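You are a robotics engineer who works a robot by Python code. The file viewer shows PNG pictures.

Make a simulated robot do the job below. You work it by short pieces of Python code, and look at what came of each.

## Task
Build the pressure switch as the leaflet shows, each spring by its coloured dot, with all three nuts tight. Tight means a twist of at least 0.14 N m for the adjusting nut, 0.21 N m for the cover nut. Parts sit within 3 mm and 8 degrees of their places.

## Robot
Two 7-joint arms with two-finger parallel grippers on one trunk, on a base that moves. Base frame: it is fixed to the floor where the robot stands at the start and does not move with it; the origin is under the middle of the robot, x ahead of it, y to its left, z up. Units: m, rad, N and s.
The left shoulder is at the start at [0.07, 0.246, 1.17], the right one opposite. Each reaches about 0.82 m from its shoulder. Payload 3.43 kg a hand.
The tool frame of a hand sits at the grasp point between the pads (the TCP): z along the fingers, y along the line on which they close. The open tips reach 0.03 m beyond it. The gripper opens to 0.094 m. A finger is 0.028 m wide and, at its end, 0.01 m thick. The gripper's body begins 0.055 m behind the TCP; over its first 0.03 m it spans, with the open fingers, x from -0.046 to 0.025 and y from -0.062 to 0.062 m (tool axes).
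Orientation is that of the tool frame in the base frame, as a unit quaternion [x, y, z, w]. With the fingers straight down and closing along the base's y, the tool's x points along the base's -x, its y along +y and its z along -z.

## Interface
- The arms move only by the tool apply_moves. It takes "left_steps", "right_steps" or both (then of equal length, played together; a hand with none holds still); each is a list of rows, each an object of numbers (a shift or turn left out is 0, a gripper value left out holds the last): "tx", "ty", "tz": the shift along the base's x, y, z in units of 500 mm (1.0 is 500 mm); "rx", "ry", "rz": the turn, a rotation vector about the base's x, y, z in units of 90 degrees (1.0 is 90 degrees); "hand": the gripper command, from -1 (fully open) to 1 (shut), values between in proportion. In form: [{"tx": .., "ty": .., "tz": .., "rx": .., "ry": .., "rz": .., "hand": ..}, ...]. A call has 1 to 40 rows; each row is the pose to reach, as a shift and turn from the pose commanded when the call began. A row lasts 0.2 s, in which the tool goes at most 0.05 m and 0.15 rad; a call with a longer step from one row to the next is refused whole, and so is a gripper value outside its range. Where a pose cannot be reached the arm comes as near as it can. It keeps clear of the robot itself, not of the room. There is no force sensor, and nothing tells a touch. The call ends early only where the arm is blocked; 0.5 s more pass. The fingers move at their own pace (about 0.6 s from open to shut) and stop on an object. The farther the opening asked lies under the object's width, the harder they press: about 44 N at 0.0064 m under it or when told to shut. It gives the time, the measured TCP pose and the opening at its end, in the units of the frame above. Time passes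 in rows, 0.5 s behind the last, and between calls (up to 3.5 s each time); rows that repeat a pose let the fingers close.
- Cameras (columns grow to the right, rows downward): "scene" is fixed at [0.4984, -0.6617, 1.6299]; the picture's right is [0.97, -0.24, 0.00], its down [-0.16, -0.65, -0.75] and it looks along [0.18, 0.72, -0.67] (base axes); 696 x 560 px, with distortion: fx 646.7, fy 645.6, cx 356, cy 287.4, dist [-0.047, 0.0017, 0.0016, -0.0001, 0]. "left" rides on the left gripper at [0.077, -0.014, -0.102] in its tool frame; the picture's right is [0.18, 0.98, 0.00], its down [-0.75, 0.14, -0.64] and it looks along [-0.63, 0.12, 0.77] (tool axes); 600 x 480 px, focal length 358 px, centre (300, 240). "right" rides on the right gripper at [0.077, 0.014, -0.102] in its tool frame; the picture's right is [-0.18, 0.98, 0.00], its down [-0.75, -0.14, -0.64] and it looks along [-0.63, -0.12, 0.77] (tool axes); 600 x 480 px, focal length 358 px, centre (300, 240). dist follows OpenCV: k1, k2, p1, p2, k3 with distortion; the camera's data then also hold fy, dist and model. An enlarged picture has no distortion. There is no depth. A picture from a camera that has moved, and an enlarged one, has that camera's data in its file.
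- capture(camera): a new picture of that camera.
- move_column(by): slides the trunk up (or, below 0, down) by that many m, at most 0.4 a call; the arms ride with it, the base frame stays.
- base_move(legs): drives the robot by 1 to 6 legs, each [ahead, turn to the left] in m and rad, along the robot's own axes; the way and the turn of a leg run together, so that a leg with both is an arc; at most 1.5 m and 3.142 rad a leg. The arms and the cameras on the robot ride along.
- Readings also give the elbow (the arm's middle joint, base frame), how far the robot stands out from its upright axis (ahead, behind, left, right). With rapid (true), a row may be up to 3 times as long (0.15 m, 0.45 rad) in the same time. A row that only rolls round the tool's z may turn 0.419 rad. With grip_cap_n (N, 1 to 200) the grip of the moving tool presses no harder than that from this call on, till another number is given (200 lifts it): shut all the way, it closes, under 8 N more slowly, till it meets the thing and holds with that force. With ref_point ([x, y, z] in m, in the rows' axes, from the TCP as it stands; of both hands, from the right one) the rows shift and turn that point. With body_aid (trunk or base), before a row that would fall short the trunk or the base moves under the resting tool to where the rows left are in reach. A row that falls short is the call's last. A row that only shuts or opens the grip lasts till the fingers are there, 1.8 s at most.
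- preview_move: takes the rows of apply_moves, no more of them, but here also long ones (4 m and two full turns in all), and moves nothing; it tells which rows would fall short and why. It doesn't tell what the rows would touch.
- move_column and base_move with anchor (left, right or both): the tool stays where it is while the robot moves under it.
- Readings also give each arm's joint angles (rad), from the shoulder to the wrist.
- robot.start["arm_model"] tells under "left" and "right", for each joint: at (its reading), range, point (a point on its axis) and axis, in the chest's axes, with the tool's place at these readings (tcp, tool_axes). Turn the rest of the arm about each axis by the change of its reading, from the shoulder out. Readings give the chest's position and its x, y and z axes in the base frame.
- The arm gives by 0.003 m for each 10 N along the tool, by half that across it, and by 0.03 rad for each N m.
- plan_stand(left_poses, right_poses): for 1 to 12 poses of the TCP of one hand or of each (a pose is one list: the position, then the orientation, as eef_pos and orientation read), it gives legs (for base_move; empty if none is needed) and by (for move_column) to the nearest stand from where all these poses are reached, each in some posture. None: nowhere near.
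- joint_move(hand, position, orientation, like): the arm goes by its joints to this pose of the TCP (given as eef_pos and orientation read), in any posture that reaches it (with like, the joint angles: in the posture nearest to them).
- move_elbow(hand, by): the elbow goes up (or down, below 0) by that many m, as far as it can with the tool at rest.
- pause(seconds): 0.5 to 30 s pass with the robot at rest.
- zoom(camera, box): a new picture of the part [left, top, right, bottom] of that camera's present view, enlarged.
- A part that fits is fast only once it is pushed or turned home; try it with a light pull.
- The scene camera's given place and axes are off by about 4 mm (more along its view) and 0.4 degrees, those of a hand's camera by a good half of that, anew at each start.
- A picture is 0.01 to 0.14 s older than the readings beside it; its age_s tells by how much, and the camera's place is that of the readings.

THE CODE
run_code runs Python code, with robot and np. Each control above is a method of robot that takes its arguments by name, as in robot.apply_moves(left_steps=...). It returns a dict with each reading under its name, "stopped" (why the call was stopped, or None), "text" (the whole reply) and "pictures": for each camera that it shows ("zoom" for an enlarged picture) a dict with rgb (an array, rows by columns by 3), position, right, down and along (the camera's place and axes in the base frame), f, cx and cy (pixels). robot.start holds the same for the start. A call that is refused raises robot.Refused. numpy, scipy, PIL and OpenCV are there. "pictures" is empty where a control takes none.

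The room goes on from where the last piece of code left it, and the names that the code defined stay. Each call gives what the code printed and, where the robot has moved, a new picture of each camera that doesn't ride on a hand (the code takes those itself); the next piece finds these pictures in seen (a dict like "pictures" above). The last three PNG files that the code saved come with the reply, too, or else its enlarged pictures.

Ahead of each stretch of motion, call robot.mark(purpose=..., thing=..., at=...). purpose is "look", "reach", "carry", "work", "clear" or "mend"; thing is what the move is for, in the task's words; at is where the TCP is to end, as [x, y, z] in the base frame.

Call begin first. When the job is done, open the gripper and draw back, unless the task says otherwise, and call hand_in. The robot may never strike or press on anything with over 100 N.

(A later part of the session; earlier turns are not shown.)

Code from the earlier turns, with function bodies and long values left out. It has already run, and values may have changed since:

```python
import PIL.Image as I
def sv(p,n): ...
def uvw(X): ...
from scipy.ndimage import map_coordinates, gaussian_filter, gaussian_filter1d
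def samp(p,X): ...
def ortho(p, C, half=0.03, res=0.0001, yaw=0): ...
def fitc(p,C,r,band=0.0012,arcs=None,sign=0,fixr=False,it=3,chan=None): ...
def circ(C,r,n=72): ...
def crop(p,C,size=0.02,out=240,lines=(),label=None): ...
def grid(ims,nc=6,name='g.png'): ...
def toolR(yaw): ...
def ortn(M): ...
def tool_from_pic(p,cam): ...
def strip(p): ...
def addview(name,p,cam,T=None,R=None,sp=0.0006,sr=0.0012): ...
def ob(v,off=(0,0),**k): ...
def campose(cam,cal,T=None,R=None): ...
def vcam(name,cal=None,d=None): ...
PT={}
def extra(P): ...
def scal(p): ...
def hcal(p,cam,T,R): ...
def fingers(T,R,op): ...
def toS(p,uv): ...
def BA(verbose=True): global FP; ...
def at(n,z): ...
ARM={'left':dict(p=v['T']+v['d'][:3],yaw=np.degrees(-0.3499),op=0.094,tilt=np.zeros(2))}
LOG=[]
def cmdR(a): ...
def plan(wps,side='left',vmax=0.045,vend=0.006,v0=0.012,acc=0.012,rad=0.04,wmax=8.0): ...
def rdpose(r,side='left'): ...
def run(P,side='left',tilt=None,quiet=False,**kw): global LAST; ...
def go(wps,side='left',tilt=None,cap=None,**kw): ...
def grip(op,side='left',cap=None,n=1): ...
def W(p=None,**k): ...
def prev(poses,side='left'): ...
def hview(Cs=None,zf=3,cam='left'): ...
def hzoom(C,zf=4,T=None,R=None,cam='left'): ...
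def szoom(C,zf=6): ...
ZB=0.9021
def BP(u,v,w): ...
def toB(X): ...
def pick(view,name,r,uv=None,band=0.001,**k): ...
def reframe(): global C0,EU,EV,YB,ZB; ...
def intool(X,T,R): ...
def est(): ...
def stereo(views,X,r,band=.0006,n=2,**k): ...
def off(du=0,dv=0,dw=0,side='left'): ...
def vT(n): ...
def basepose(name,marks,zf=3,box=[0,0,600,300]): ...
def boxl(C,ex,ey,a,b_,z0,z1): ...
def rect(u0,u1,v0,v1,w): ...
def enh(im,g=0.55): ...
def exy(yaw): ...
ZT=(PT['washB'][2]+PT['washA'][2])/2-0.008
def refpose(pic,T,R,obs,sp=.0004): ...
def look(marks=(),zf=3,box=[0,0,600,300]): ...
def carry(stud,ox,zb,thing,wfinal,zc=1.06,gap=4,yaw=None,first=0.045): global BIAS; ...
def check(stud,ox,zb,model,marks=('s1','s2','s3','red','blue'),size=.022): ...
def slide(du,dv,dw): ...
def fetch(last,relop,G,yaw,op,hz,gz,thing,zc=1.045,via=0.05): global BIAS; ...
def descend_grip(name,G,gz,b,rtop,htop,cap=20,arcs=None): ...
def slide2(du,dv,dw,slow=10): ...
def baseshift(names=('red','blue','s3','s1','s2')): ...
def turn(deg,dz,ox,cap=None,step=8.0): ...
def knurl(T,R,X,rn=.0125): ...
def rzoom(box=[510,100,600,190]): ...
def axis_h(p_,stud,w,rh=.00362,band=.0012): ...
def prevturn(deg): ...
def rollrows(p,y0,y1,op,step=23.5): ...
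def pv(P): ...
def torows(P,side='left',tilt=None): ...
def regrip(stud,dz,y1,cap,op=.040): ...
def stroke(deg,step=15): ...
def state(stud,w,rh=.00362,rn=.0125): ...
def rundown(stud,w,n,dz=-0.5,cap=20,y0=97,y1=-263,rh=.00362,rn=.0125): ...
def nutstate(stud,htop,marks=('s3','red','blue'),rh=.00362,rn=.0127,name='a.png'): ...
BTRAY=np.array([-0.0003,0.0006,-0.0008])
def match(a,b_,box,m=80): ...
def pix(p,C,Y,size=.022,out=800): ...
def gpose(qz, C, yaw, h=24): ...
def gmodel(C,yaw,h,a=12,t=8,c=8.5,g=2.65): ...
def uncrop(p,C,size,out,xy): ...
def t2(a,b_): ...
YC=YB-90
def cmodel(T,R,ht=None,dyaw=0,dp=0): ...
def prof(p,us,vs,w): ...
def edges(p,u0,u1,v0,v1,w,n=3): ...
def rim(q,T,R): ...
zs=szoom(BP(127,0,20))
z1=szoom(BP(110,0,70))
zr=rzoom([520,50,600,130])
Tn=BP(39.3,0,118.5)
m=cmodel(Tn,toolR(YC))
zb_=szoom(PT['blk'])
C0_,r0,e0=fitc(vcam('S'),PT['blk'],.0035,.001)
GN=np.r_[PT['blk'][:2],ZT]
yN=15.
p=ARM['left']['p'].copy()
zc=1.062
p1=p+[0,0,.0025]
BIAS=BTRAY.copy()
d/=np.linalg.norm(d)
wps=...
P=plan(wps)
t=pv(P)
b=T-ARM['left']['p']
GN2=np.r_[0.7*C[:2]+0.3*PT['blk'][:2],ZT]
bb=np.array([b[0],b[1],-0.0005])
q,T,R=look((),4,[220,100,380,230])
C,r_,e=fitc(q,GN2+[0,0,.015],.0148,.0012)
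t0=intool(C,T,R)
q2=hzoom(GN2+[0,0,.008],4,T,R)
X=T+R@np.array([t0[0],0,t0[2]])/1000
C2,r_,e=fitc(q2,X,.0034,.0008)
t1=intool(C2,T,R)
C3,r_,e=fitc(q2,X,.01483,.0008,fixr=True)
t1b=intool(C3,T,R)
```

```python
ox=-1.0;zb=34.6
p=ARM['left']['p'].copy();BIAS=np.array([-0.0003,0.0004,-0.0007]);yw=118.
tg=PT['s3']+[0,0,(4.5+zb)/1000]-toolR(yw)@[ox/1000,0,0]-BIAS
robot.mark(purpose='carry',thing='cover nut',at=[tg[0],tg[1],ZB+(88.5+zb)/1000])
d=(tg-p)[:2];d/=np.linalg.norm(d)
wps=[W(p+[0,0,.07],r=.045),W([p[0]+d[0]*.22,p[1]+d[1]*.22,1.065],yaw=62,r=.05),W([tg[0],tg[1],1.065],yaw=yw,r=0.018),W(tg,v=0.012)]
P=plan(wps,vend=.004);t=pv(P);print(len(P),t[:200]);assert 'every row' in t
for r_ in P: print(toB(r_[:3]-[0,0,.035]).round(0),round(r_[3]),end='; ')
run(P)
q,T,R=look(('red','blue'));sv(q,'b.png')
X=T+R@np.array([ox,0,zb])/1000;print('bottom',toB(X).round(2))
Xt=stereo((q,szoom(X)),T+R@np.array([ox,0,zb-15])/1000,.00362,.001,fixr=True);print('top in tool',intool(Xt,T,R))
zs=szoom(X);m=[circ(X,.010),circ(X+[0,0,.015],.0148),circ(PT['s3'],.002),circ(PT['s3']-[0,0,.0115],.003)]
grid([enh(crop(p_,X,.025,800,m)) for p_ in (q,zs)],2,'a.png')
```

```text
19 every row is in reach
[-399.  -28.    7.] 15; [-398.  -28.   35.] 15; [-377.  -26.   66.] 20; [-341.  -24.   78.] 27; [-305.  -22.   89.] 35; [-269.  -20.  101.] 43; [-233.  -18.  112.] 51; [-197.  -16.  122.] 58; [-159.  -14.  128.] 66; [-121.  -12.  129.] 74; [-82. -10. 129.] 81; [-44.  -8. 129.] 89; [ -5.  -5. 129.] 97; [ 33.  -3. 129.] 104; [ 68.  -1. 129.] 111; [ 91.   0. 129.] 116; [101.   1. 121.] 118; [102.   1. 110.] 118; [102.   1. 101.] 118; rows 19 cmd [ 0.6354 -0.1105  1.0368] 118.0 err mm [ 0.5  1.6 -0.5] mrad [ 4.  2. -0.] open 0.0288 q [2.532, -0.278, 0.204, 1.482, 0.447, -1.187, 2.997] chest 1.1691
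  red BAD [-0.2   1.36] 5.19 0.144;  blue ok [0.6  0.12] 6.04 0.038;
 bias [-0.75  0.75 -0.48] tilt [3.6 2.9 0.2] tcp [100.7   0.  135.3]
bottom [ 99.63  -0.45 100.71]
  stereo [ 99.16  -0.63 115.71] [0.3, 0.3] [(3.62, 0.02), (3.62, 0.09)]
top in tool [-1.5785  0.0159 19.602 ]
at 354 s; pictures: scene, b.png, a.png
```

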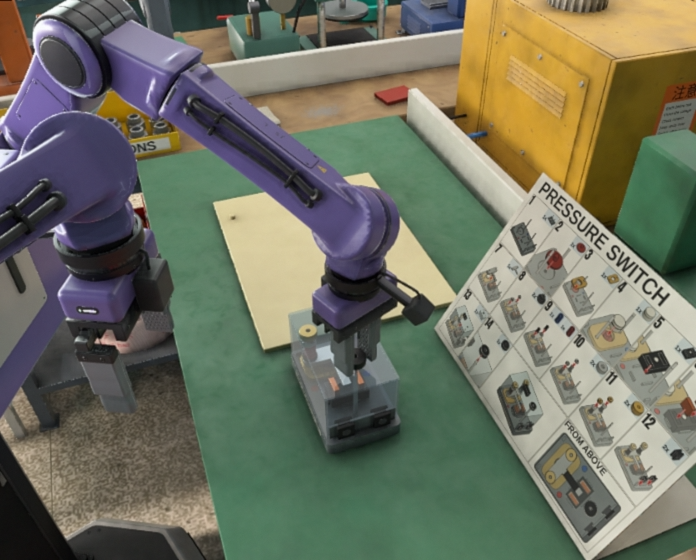

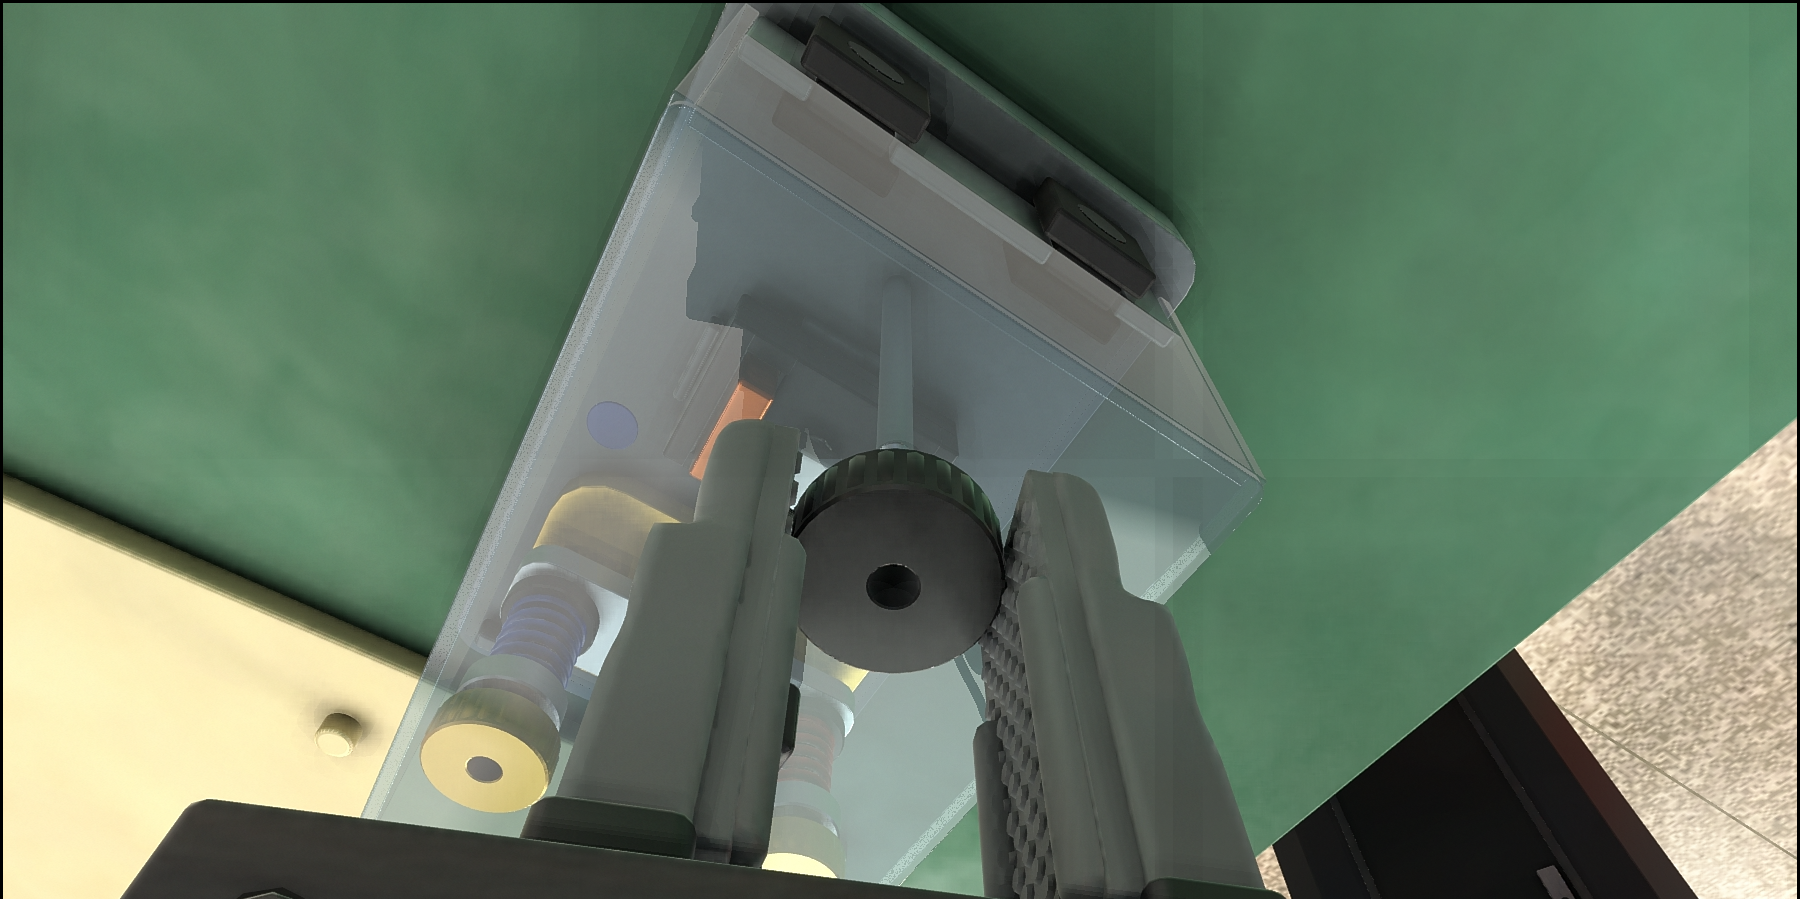

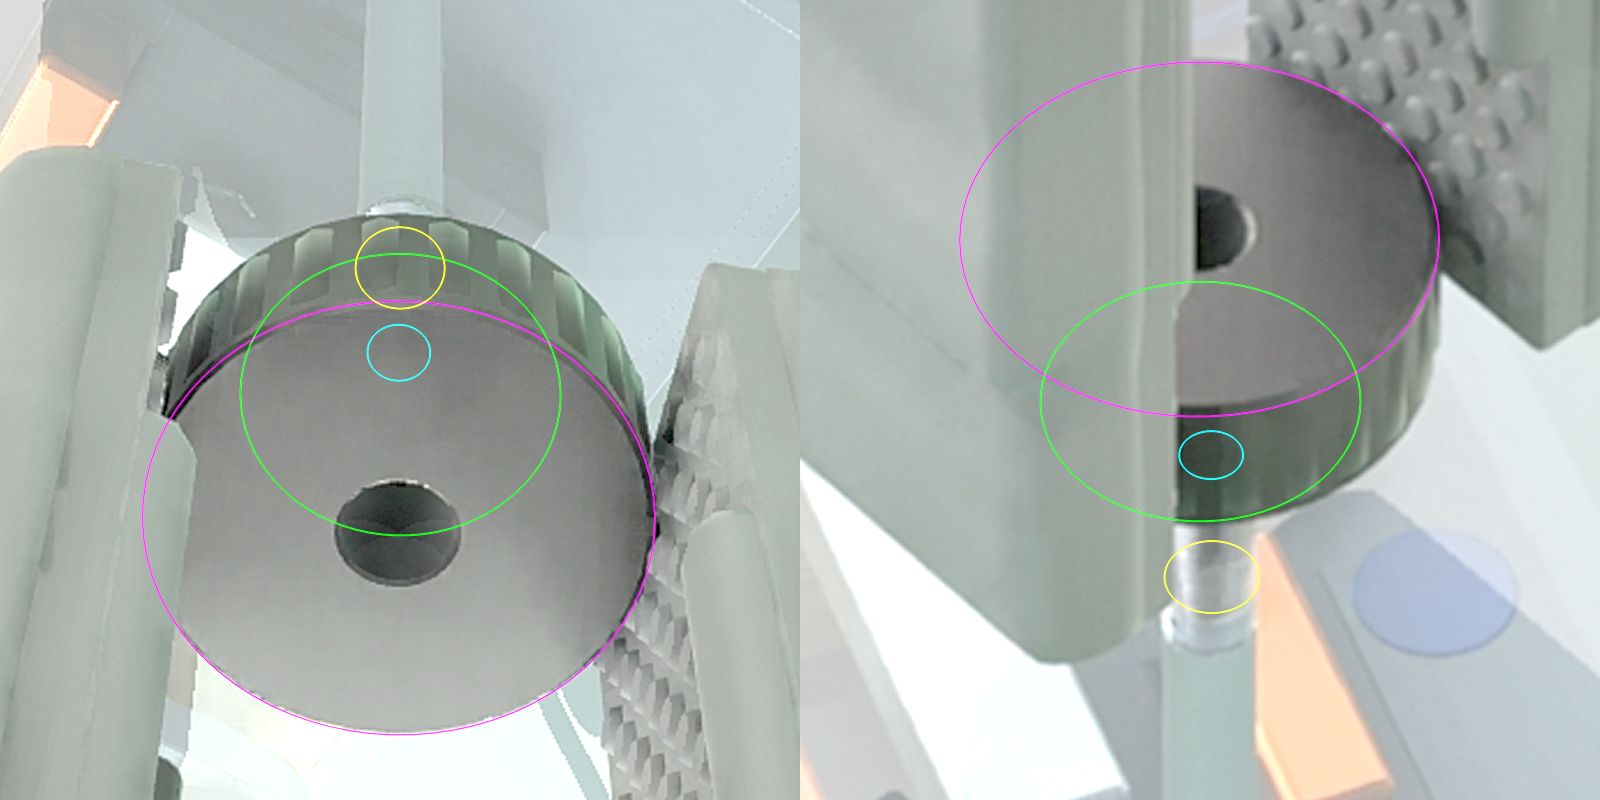

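```python
robot.mark(purpose='work',thing='cover nut',at=[PT['s3'][0],PT['s3'][1],ZB+(84.5+zb)/1000])
slide(0.8,0.5,-13.8)
q,T,R=look(('red','blue'))
X=T+R@np.array([ox,0,zb])/1000;print('bottom',toB(X).round(2))
zs=szoom(X)
print('hand',axis_h(q,'s3',104))
Xt=np.r_[PT['s3'][:2],ZB+.1035];C2,r_,e=fitc(q,T+R@np.array([-1.5,0,20.1])/1000,.00362,.0008);print('in tool',intool(C2,T,R),r_)
m=[circ(Xt,.0148),circ(Xt,.00362)]
grid([enh(crop(p_,Xt-[0,0,.008],.025,800,m)) for p_ in (q,zs)],2,'a.png')
```

```text
rows 4 cmd [ 0.636  -0.1113  1.023 ] 118.0 err mm [-0.9  0.7  1.7] mrad [ 4.  2. -0.] open 0.0288 q [2.501, -0.269, 0.213, 1.48, 0.412, -1.155, 3.002] chest 1.1705
  red BAD [-0.02 -0.21] 5.62 0.292;  blue ok [ 0.69 -1.32] 5.98 0.032;
 bias [-0.71  1.14  0.53] tilt [ 4.5  2.6 -0.2] tcp [101.12   0.59 122.51]
bottom [100.02   0.15  87.92]
hand (np.float64(103.34), np.float64(0.19), 0.037)
in tool [-1.6314  0.0732 20.1007] 0.0036012874833591057
at 355 s; pictures: scene, a.png
```

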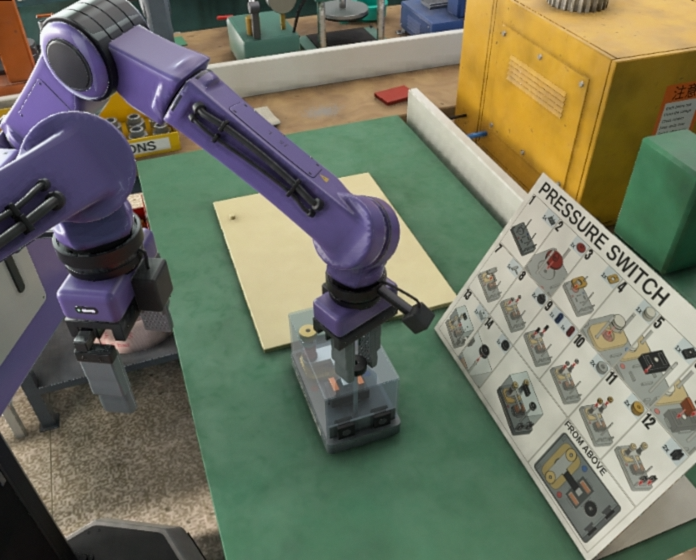

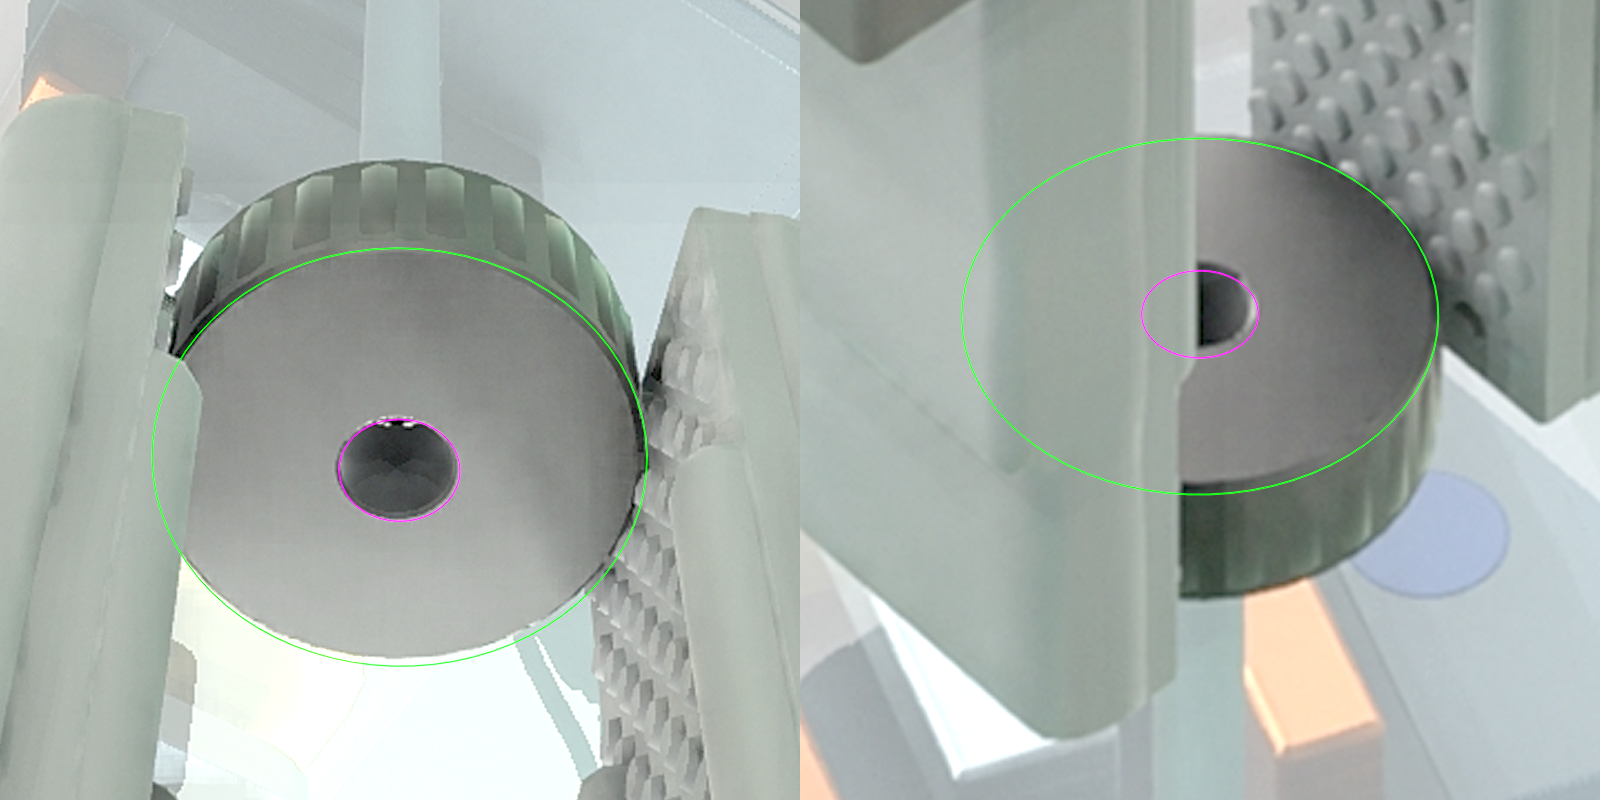

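```python
ox=-1.4
def turnrows(deg,dz,ox,step=8.46):
    a=ARM['left'];axis=a['p']+toolR(a['yaw'])@[ox/1000,0,0];n=int(np.ceil(abs(deg)/step));P=[]
    for i in range(1,n+1):
        yw=a['yaw']+deg*i/n;P.append([*(axis+[0,0,dz/1000*i/n]-toolR(yw)@[ox/1000,0,0]),yw,a['op']])
    return P
P=turnrows(-338,-0.5,ox);t=pv(P);print(len(P),t[:400])
if 'every row' in t:
    run(P)
    q,T,R=look(('red','blue'))
    Xt=np.r_[PT['s3'][:2],ZB+.103];zs=szoom(Xt)
    C2,r_,e=fitc(q,T+R@np.array([-1.5,0,20.1])/1000,.00362,.0008);print('in tool',intool(C2,T,R),r_)
    print('hand',axis_h(q,'s3',103),'scene',axis_h(zs,'s3',103))
    m=[circ(Xt,.0148),circ(Xt,.00362)]
    grid([enh(crop(p_,Xt-[0,0,.008],.025,800,m)) for p_ in (q,zs)],2,'a.png')
```

```text
40 every row is in reach
rows 40 cmd [ 0.6364 -0.1109  1.0225] -220.0 err mm [-1.5  1.1  0.8] mrad [-1.  3.  4.] open 0.0288 q [1.805, 0.454, 1.386, 1.482, -0.777, -1.827, -1.911] chest 1.1694
  red BAD [1.25 0.8 ] 5.64 0.238;  blue ok [ 0.73 -1.  ] 5.96 0.039;
 bias [-0.83  1.05  0.52] tilt [-0.1  2.5  3.6] tcp [100.9    0.91 122.  ]
in tool [-1.568   0.0186 20.1002] 0.003624756798576359
hand (np.float64(102.6), np.float64(0.14), 0.039) scene (np.float64(103.19), np.float64(1.63), 0.212)
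at 364 s; pictures: scene, a.png
```

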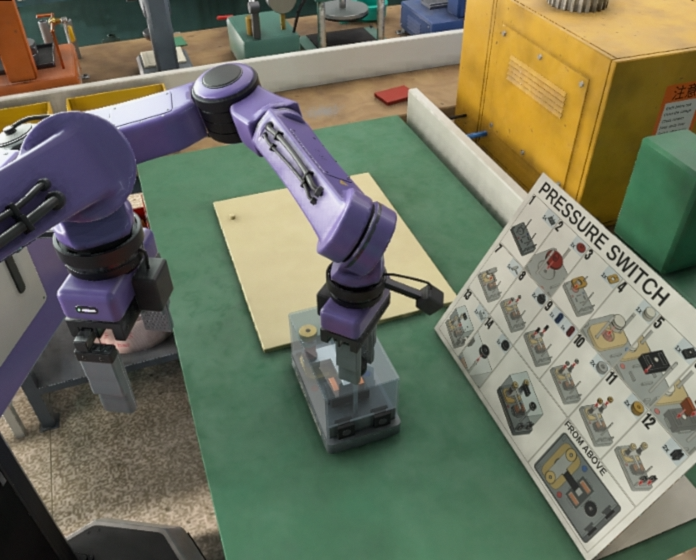

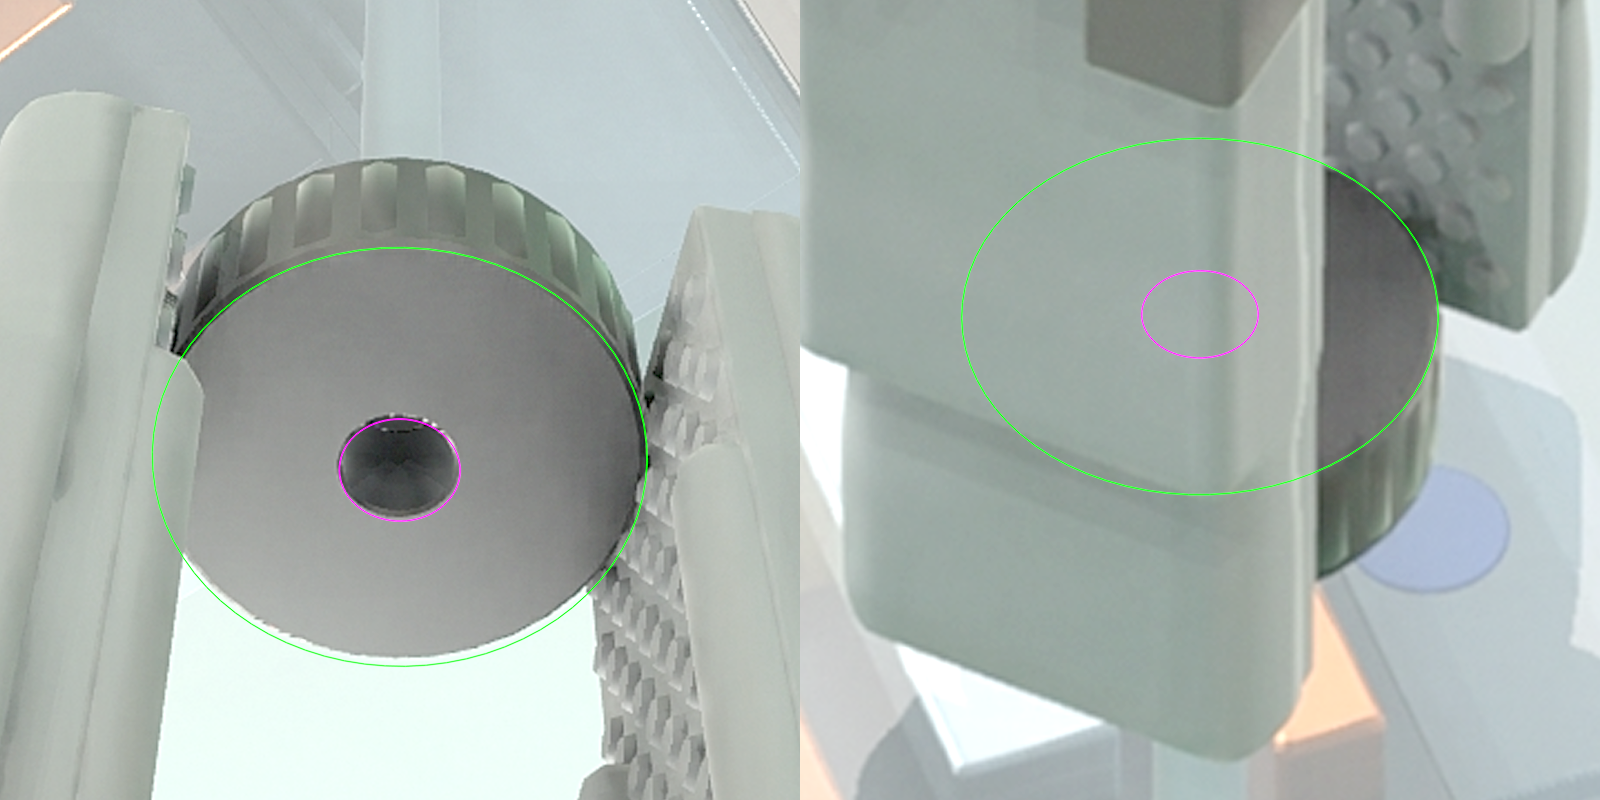

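```python
AX3=np.array([0.6353,-0.1100,0.])
def regrip3(dz,y1,cap,op=.043):
    a=ARM['left'];AX=AX3.copy();AX[2]=a['p'][2]+dz/1000
    P=[[*a['p'],a['yaw'],op],[*AX,a['yaw'],op]]+rollrows(AX,a['yaw'],y1,op);t=pv(P);assert 'every row' in t,t
    run(P);grip(0,cap=cap)
def stroke3(deg,step=15):
    a=ARM['left'];P=rollrows(a['p'],a['yaw'],a['yaw']+deg,0,step);t=pv(P);assert 'every row' in t,t
    run(P)
def st3(w):
    global q,T,R,zs
    q,T,R=look(('blue',))
    Xt=np.r_[PT['s3'][:2],ZB+w/1000];zs=szoom(Xt)
    zt=(T[2]-Xt[2])*1000
    C2,r_,e=fitc(q,T+R@np.array([0,0,zt])/1000,.00362,.0012);print('in tool',intool(C2,T,R),r_)
    print('hand',axis_h(q,'s3',w),'scene',axis_h(zs,'s3',w))
    m=[circ(Xt,.0148),circ(Xt,.00362)]
    return [enh(crop(p_,Xt-[0,0,.008],.025,700,m)) for p_ in (q,zs)]
regrip3(-0.5,114,25)
i1=st3(103)
stroke3(-377)
i2=st3(102)
grid(i1+i2,2,'a.png')
```

```text
rows 18 cmd [ 0.6353 -0.11    1.022 ] 114.0 err mm [ 0.4  1.4 -1.2] mrad [0. 0. 4.] open 0.0428 q [2.501, -0.262, 0.216, 1.492, 0.401, -1.14, 2.934] chest 1.1688
rows 1 cmd [ 0.6353 -0.11    1.022 ] 114.0 err mm [ 0.3  1.  -1.5] mrad [1. 4. 1.] open 0.0287 q [2.499, -0.262, 0.218, 1.491, 0.401, -1.14, 2.93] chest 1.1688
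  blue ok [0.26 0.36] 6.04 0.033;
 bias [-0.47  0.29 -1.22] tilt [-0.2  3.5  1. ] tcp [100.67   0.21 119.77]
in tool [-0.8603  0.0622 16.7684] 0.003604157387418298
hand (np.float64(103.53), np.float64(0.06), 0.04) scene (np.float64(103.41), np.float64(0.22), 0.054)
rows 27 cmd [ 0.6353 -0.11    1.022 ] -263.0 err mm [-1.5  0.7 -3.9] mrad [ 0. -3. -2.] open 0.0286 q [1.693, 0.469, 1.527, 1.494, -0.834, -1.941, -2.587] chest 1.1677
  blue BAD [1.13 1.  ] 6.32 0.221;
 bias [-0.51  0.31 -0.94] tilt [ 1.  -2.2 -0.7] tcp [100.65   0.17 120.04]
in tool [-1.5447  0.2397 18.0445] 0.003640793218935446
hand (np.float64(103.6), np.float64(0.12), 0.039) scene (np.float64(102.38), np.float64(0.15), 0.038)
at 376 s; pictures: scene, a.png
```

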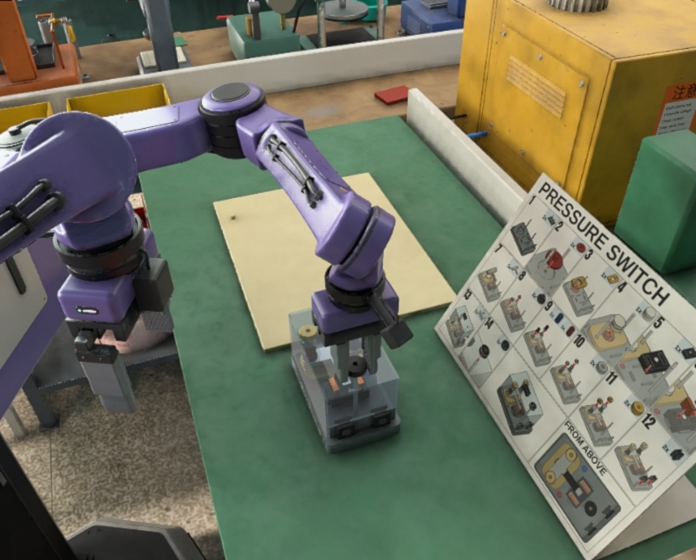

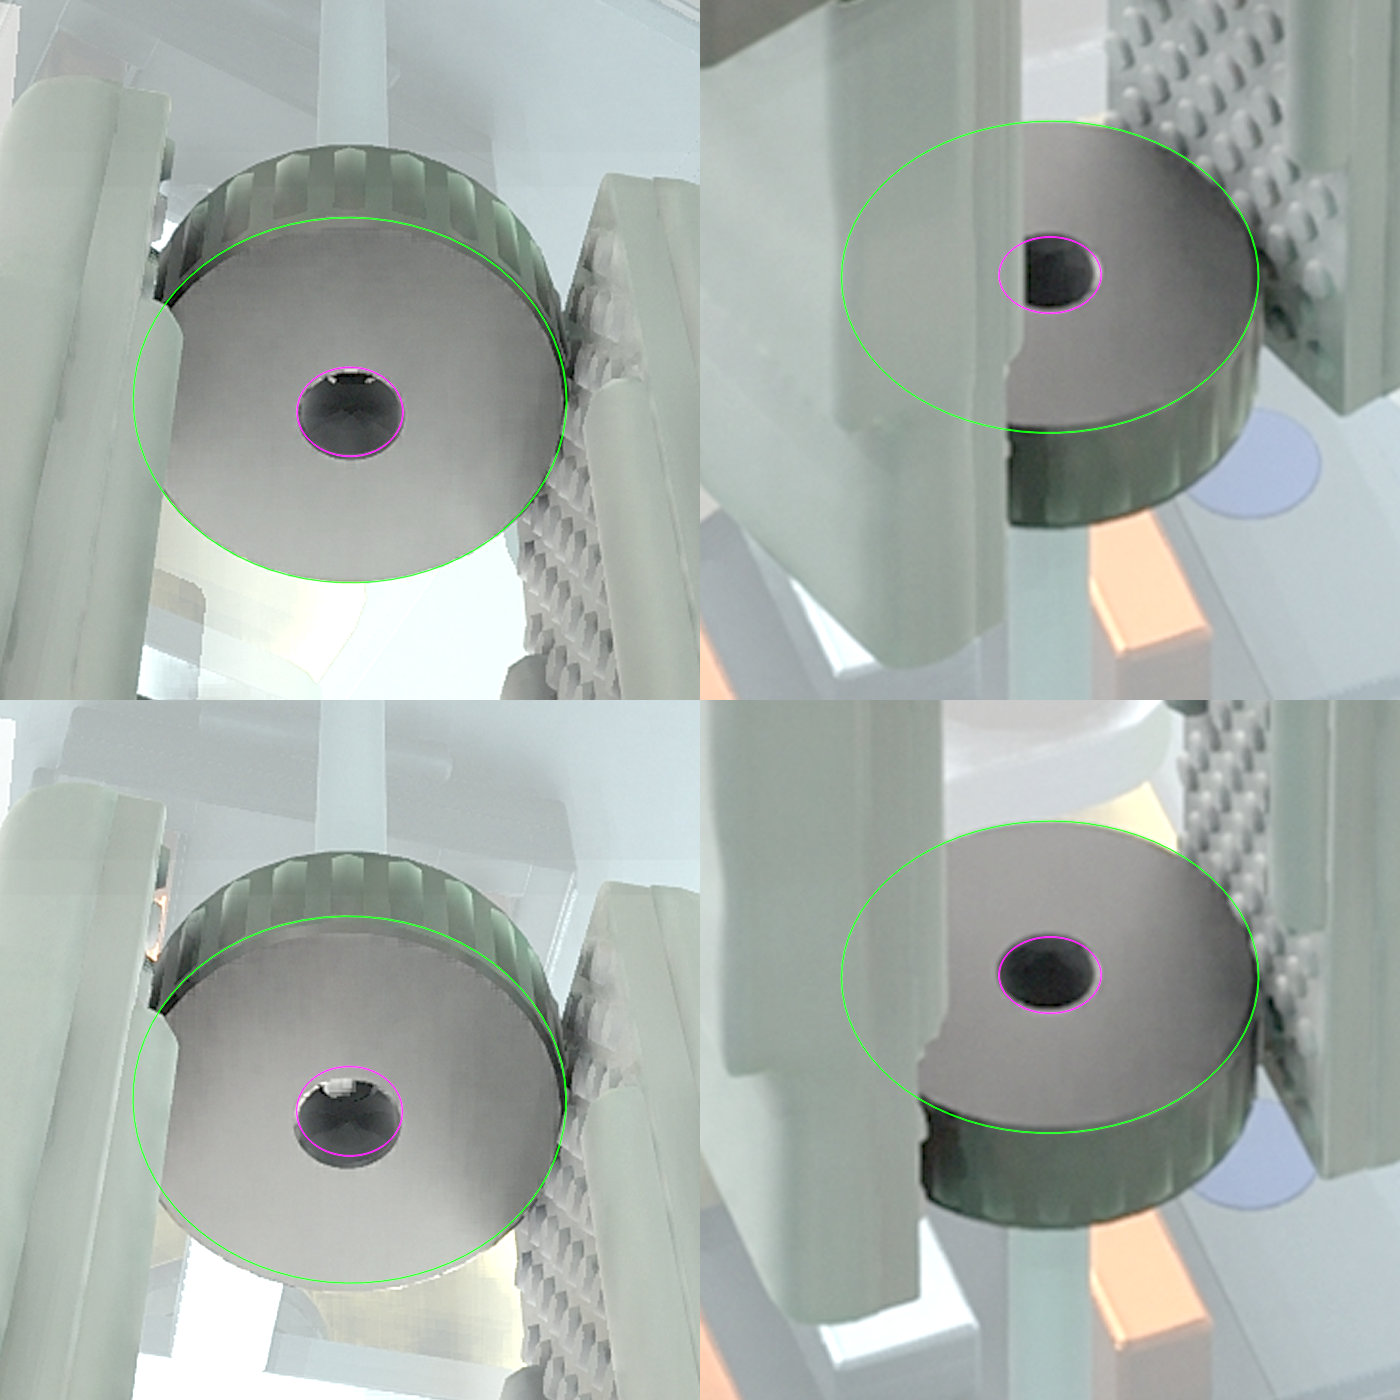

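```python
regrip3(-0.2,114,25)
stroke3(-377)
i2=st3(101.3)
grid(i2,2,'a.png')
```

```text
rows 20 cmd [ 0.6353 -0.11    1.0218] 114.0 err mm [-0.1  0.8 -1. ] mrad [-2.  4. -3.] open 0.0429 q [2.496, -0.241, 0.236, 1.491, 0.37, -1.138, 2.946] chest 1.1703
rows 1 cmd [ 0.6353 -0.11    1.0218] 114.0 err mm [ 0.   0.6 -1.1] mrad [-1.  6. -3.] open 0.0289 q [2.494, -0.241, 0.236, 1.489, 0.37, -1.138, 2.946] chest 1.1703
rows 27 cmd [ 0.6353 -0.11    1.0218] -263.0 err mm [ 0.1  0.9 -2.5] mrad [ 0. -3. -1.] open 0.0281 q [1.693, 0.469, 1.527, 1.496, -0.838, -1.939, -2.585] chest 1.1696
  blue BAD [0.63 0.71] 6.18 0.244;
 bias [-0.41  0.45 -0.85] tilt [ 1.2 -3.9  0.7] tcp [100.52   0.29 119.93]
in tool [-0.7369  0.0685 18.6303] 0.003617529935117365
hand (np.float64(101.81), np.float64(0.32), 0.034) scene (np.float64(101.31), np.float64(0.13), 0.038)
at 388 s; pictures: scene, a.png
```

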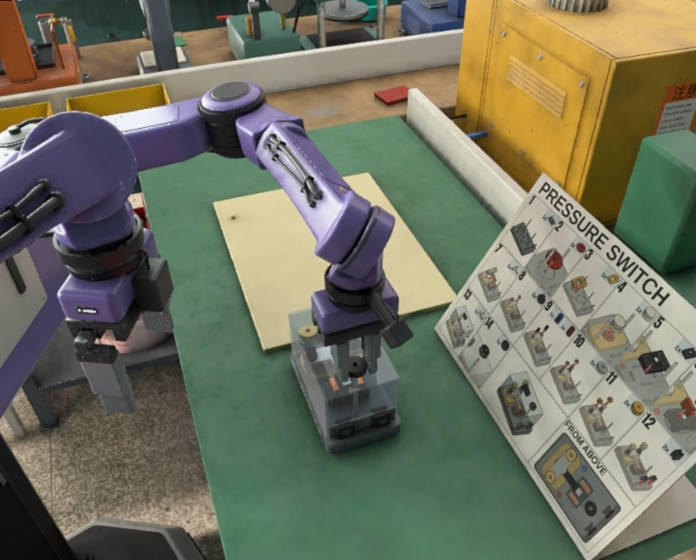

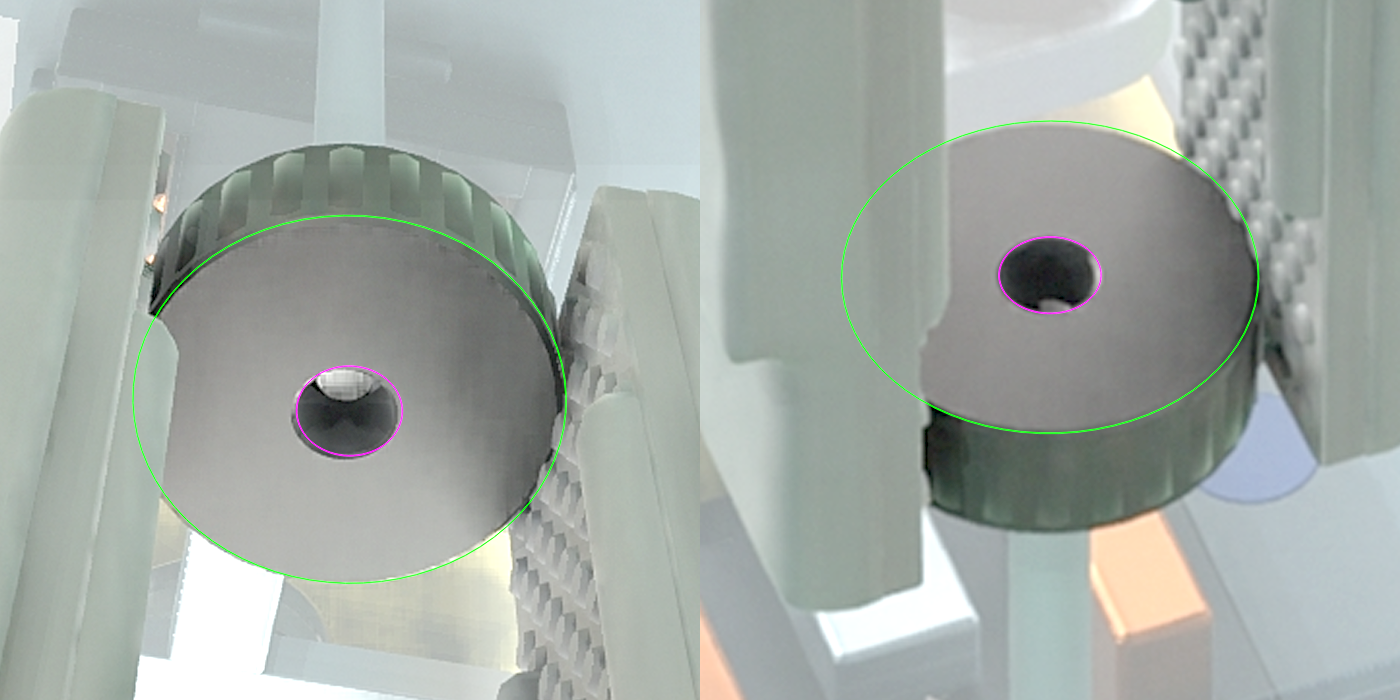

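```python
regrip3(-0.4,114,34)
T,R=est();qz0=hzoom(T+R@np.array([0,0,.022]),5,T,R);T0_,R0_=T,R
a=ARM['left'];P=rollrows(a['p'],114,114-322,0,15)+[[*a['p'],114-322-4*i,0] for i in range(1,9)]
t=pv(P);assert 'every row' in t,t
run(P)
i2=st3(100.3)
qz1=hzoom(T+R@np.array([0,0,.022]),5,T,R)
grid([enh(crop(qz0,T0_+R0_@np.array([0,0,.022]),.022,700)),enh(crop(qz1,T+R@np.array([0,0,.022]),.022,700))]+i2,2,'a.png')
```

```text
rows 20 cmd [ 0.6353 -0.11    1.0214] 114.0 err mm [-0.6  2.1 -0.4] mrad [-2.  4. -1.] open 0.0435 q [2.496, -0.239, 0.237, 1.494, 0.365, -1.134, 2.95] chest 1.1705
rows 1 cmd [ 0.6353 -0.11    1.0214] 114.0 err mm [-0.7  1.9 -0.4] mrad [-2.  4. -1.] open 0.0286 q [2.494, -0.239, 0.237, 1.492, 0.365, -1.136, 2.95] chest 1.1705
rows 31 cmd [ 0.6353 -0.11    1.0214] -240.0 err mm [-0.1  1.8 -2. ] mrad [-2.  1.  4.] open 0.0285 q [1.744, 0.468, 1.457, 1.494, -0.813, -1.878, -2.217] chest 1.1686
  blue ok [0.45 0.75] 6.05 0.037;
 bias [-0.67  0.33 -1.1 ] tilt [-1.4  1.3  5.7] tcp [100.61   0.01 119.29]
in tool [-0.6021  0.1113 18.9867] 0.0036482249896709765
hand (np.float64(100.71), np.float64(0.31), 0.032) scene (np.float64(100.3), np.float64(0.04), 0.14)
at 401 s; pictures: scene, a.png
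```

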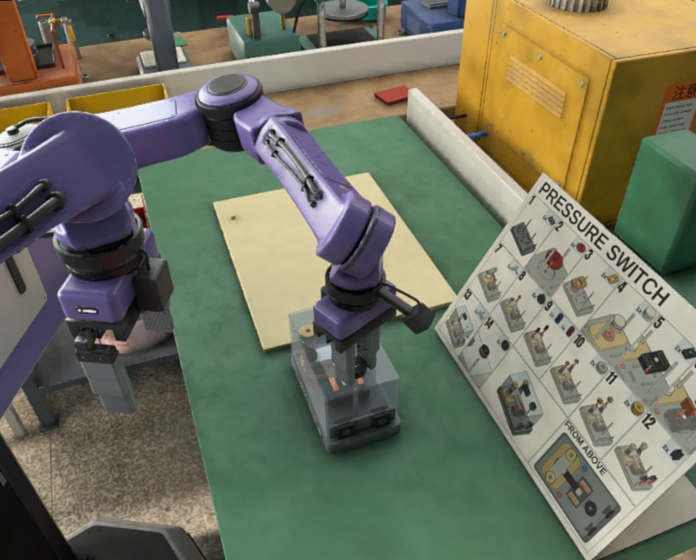

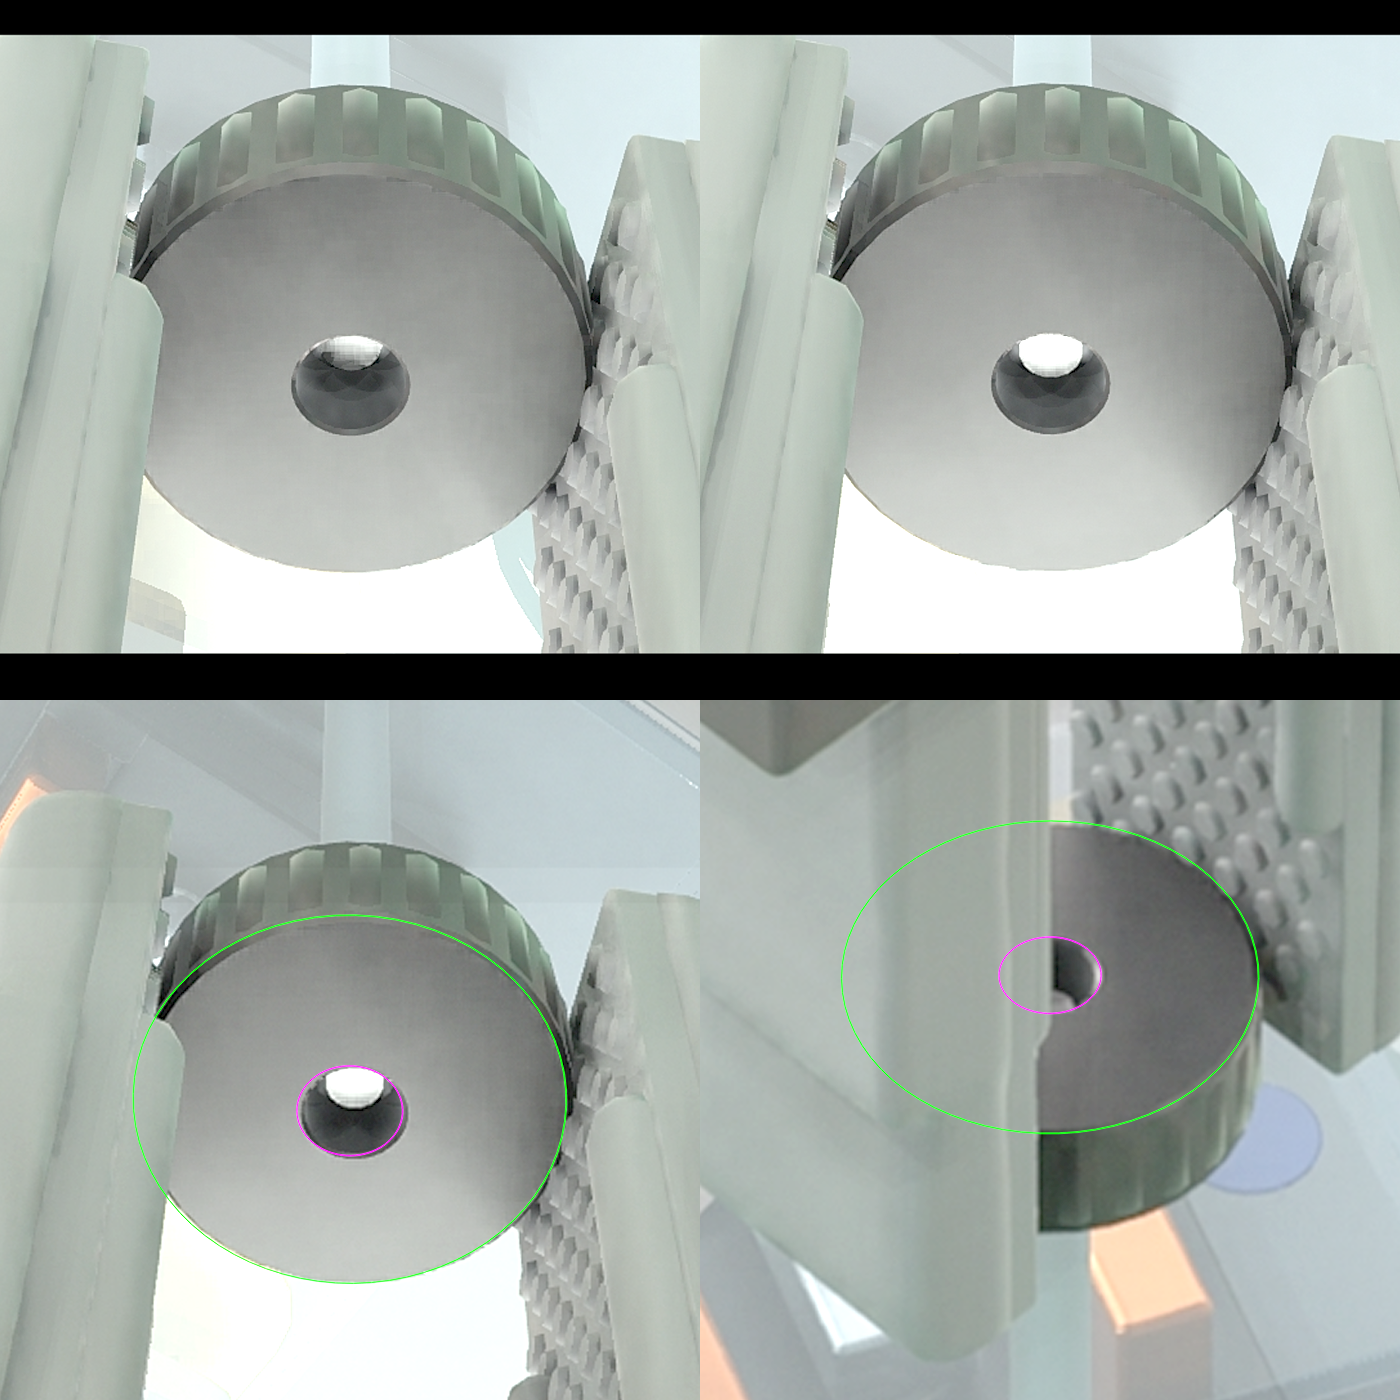

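```python
def kn():
    T,R=est();Xk=T+R@np.array([-0.0006,0.0001,.019]);return enh(knurl(T,R,Xk,.015))
K0=kn()
a=ARM['left'];run([[*a['p'],a['yaw']-3*i,0] for i in (1,2,3)])
K1=kn();I.fromarray(np.vstack([K0,K1])).resize((1400,800)).save('b.png')
def phase(K):
    s=K[60:150,150:550].astype(float).mean((0,2));s-=gaussian_filter1d(s,60);th=np.arange(-70,70,0.2)[150:550]
    return np.degrees(np.angle((s*np.exp(-1j*np.radians(th)*24)).sum()))/24
print(phase(K0),phase(K1))
```

```text
rows 3 cmd [ 0.6353 -0.11    1.0214] -249.0 err mm [-0.2  1.7 -2. ] mrad [0. 0. 6.] open 0.0285 q [1.728, 0.469, 1.478, 1.494, -0.82, -1.895, -2.361] chest 1.1686
-0.2054037779495664 -0.6445160943907203
at 402 s; pictures: scene, b.png
```

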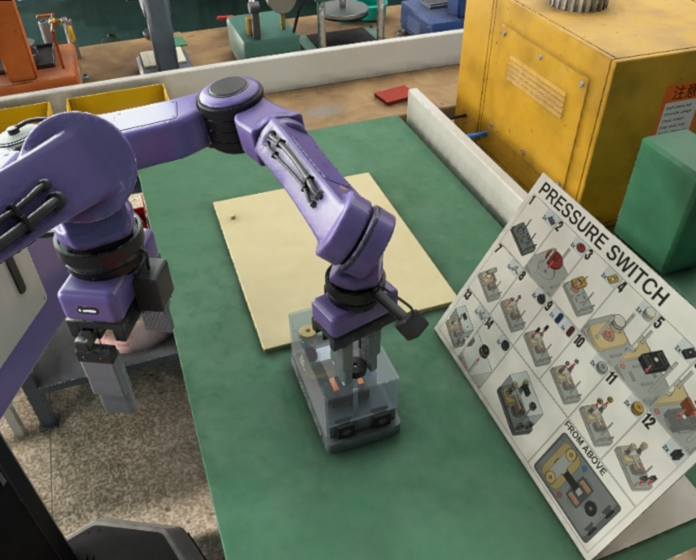

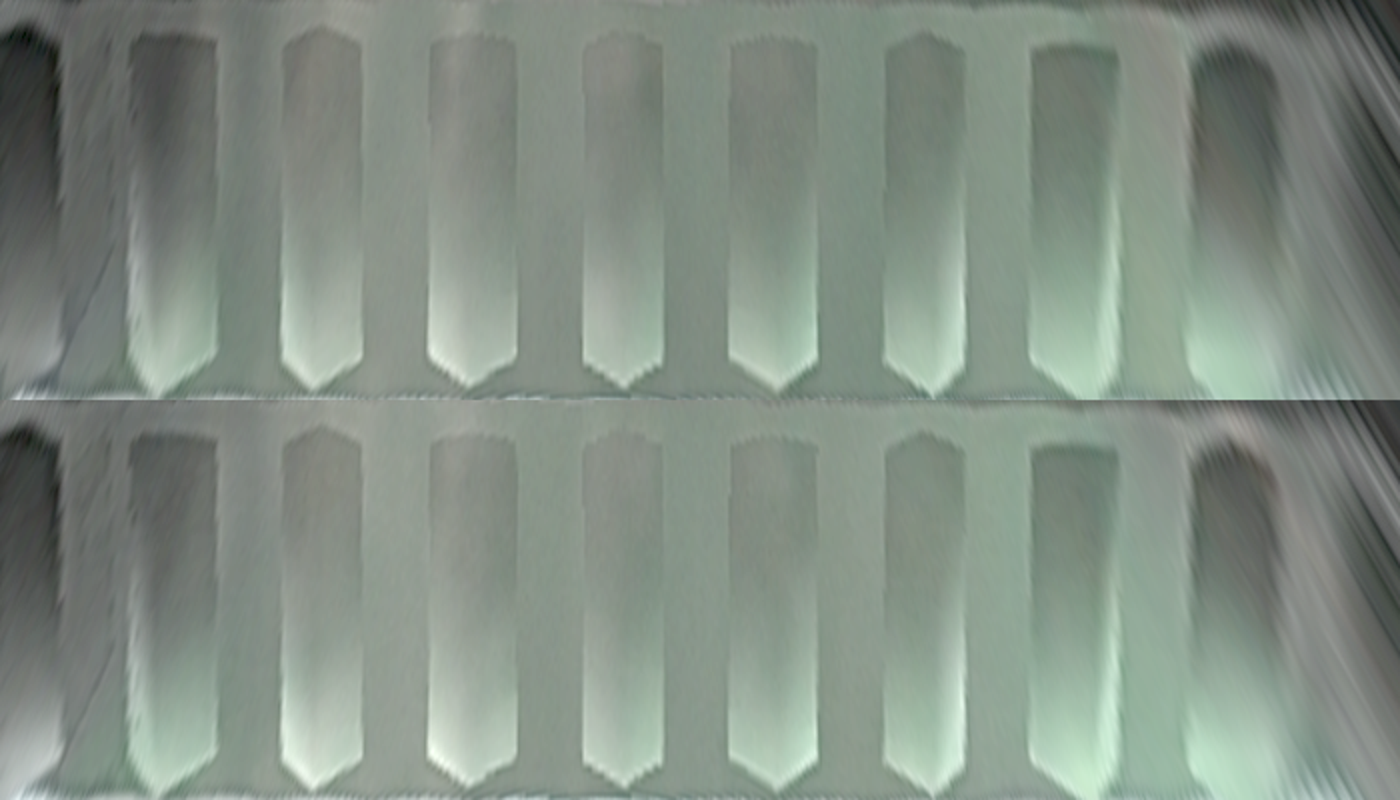

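```python
def bchk():
    zs=szoom(BP(60,0,0),5);V=vcam('S');out=[]
    for u,v in ((135,-45),(135,45),(-30,-55),(60,-55)):
        Xc=BP(u,v,-6);zz=szoom(Xc);a_=crop(V,Xc,.02,400);b_=crop(zz,Xc,.02,400);out+= [a_,b_]
    grid(out[0::2]+out[1::2],4,'a.png')
    C,r_,e=fitc(szoom(PT['red']),PT['red'],.006,.001);C0_,r0,e0=fitc(vcam('S'),PT['red'],.006,.001);print('red',(toB(C)-toB(C0_)).round(2),r_,e)
bchk()
for L in LOG[-14:]: print(round(L[2]),(L[4]*1000).round(1), round((L[3][2]-L[1][2])*1000,1))
```

```text
red [0.01 0.12 0.  ] 0.00607670195242185 0.049498395693480406
15 [-0.5  4.   1.1] 0.2
118 [ 3.8  2.4 -0.1] -0.5
118 [ 3.8  2.4 -0.1] 1.7
-220 [-1.2  2.6  4. ] 0.8
114 [0.  0.  4.2] -1.2
114 [0.5 4.4 1.4] -1.5
-263 [ 0.2 -2.8 -1.8] -3.9
114 [-2.3  3.9 -3. ] -1.0
114 [-1.2  5.5 -3. ] -1.1
-263 [ 0.2 -2.8 -0.5] -2.5
114 [-2.3  3.9 -1.3] -0.4
114 [-2.3  3.9 -1.3] -0.4
-240 [-1.7  1.   4.4] -2.0
-249 [0.  0.  6.1] -2.0
at 402 s; pictures: a.png
```

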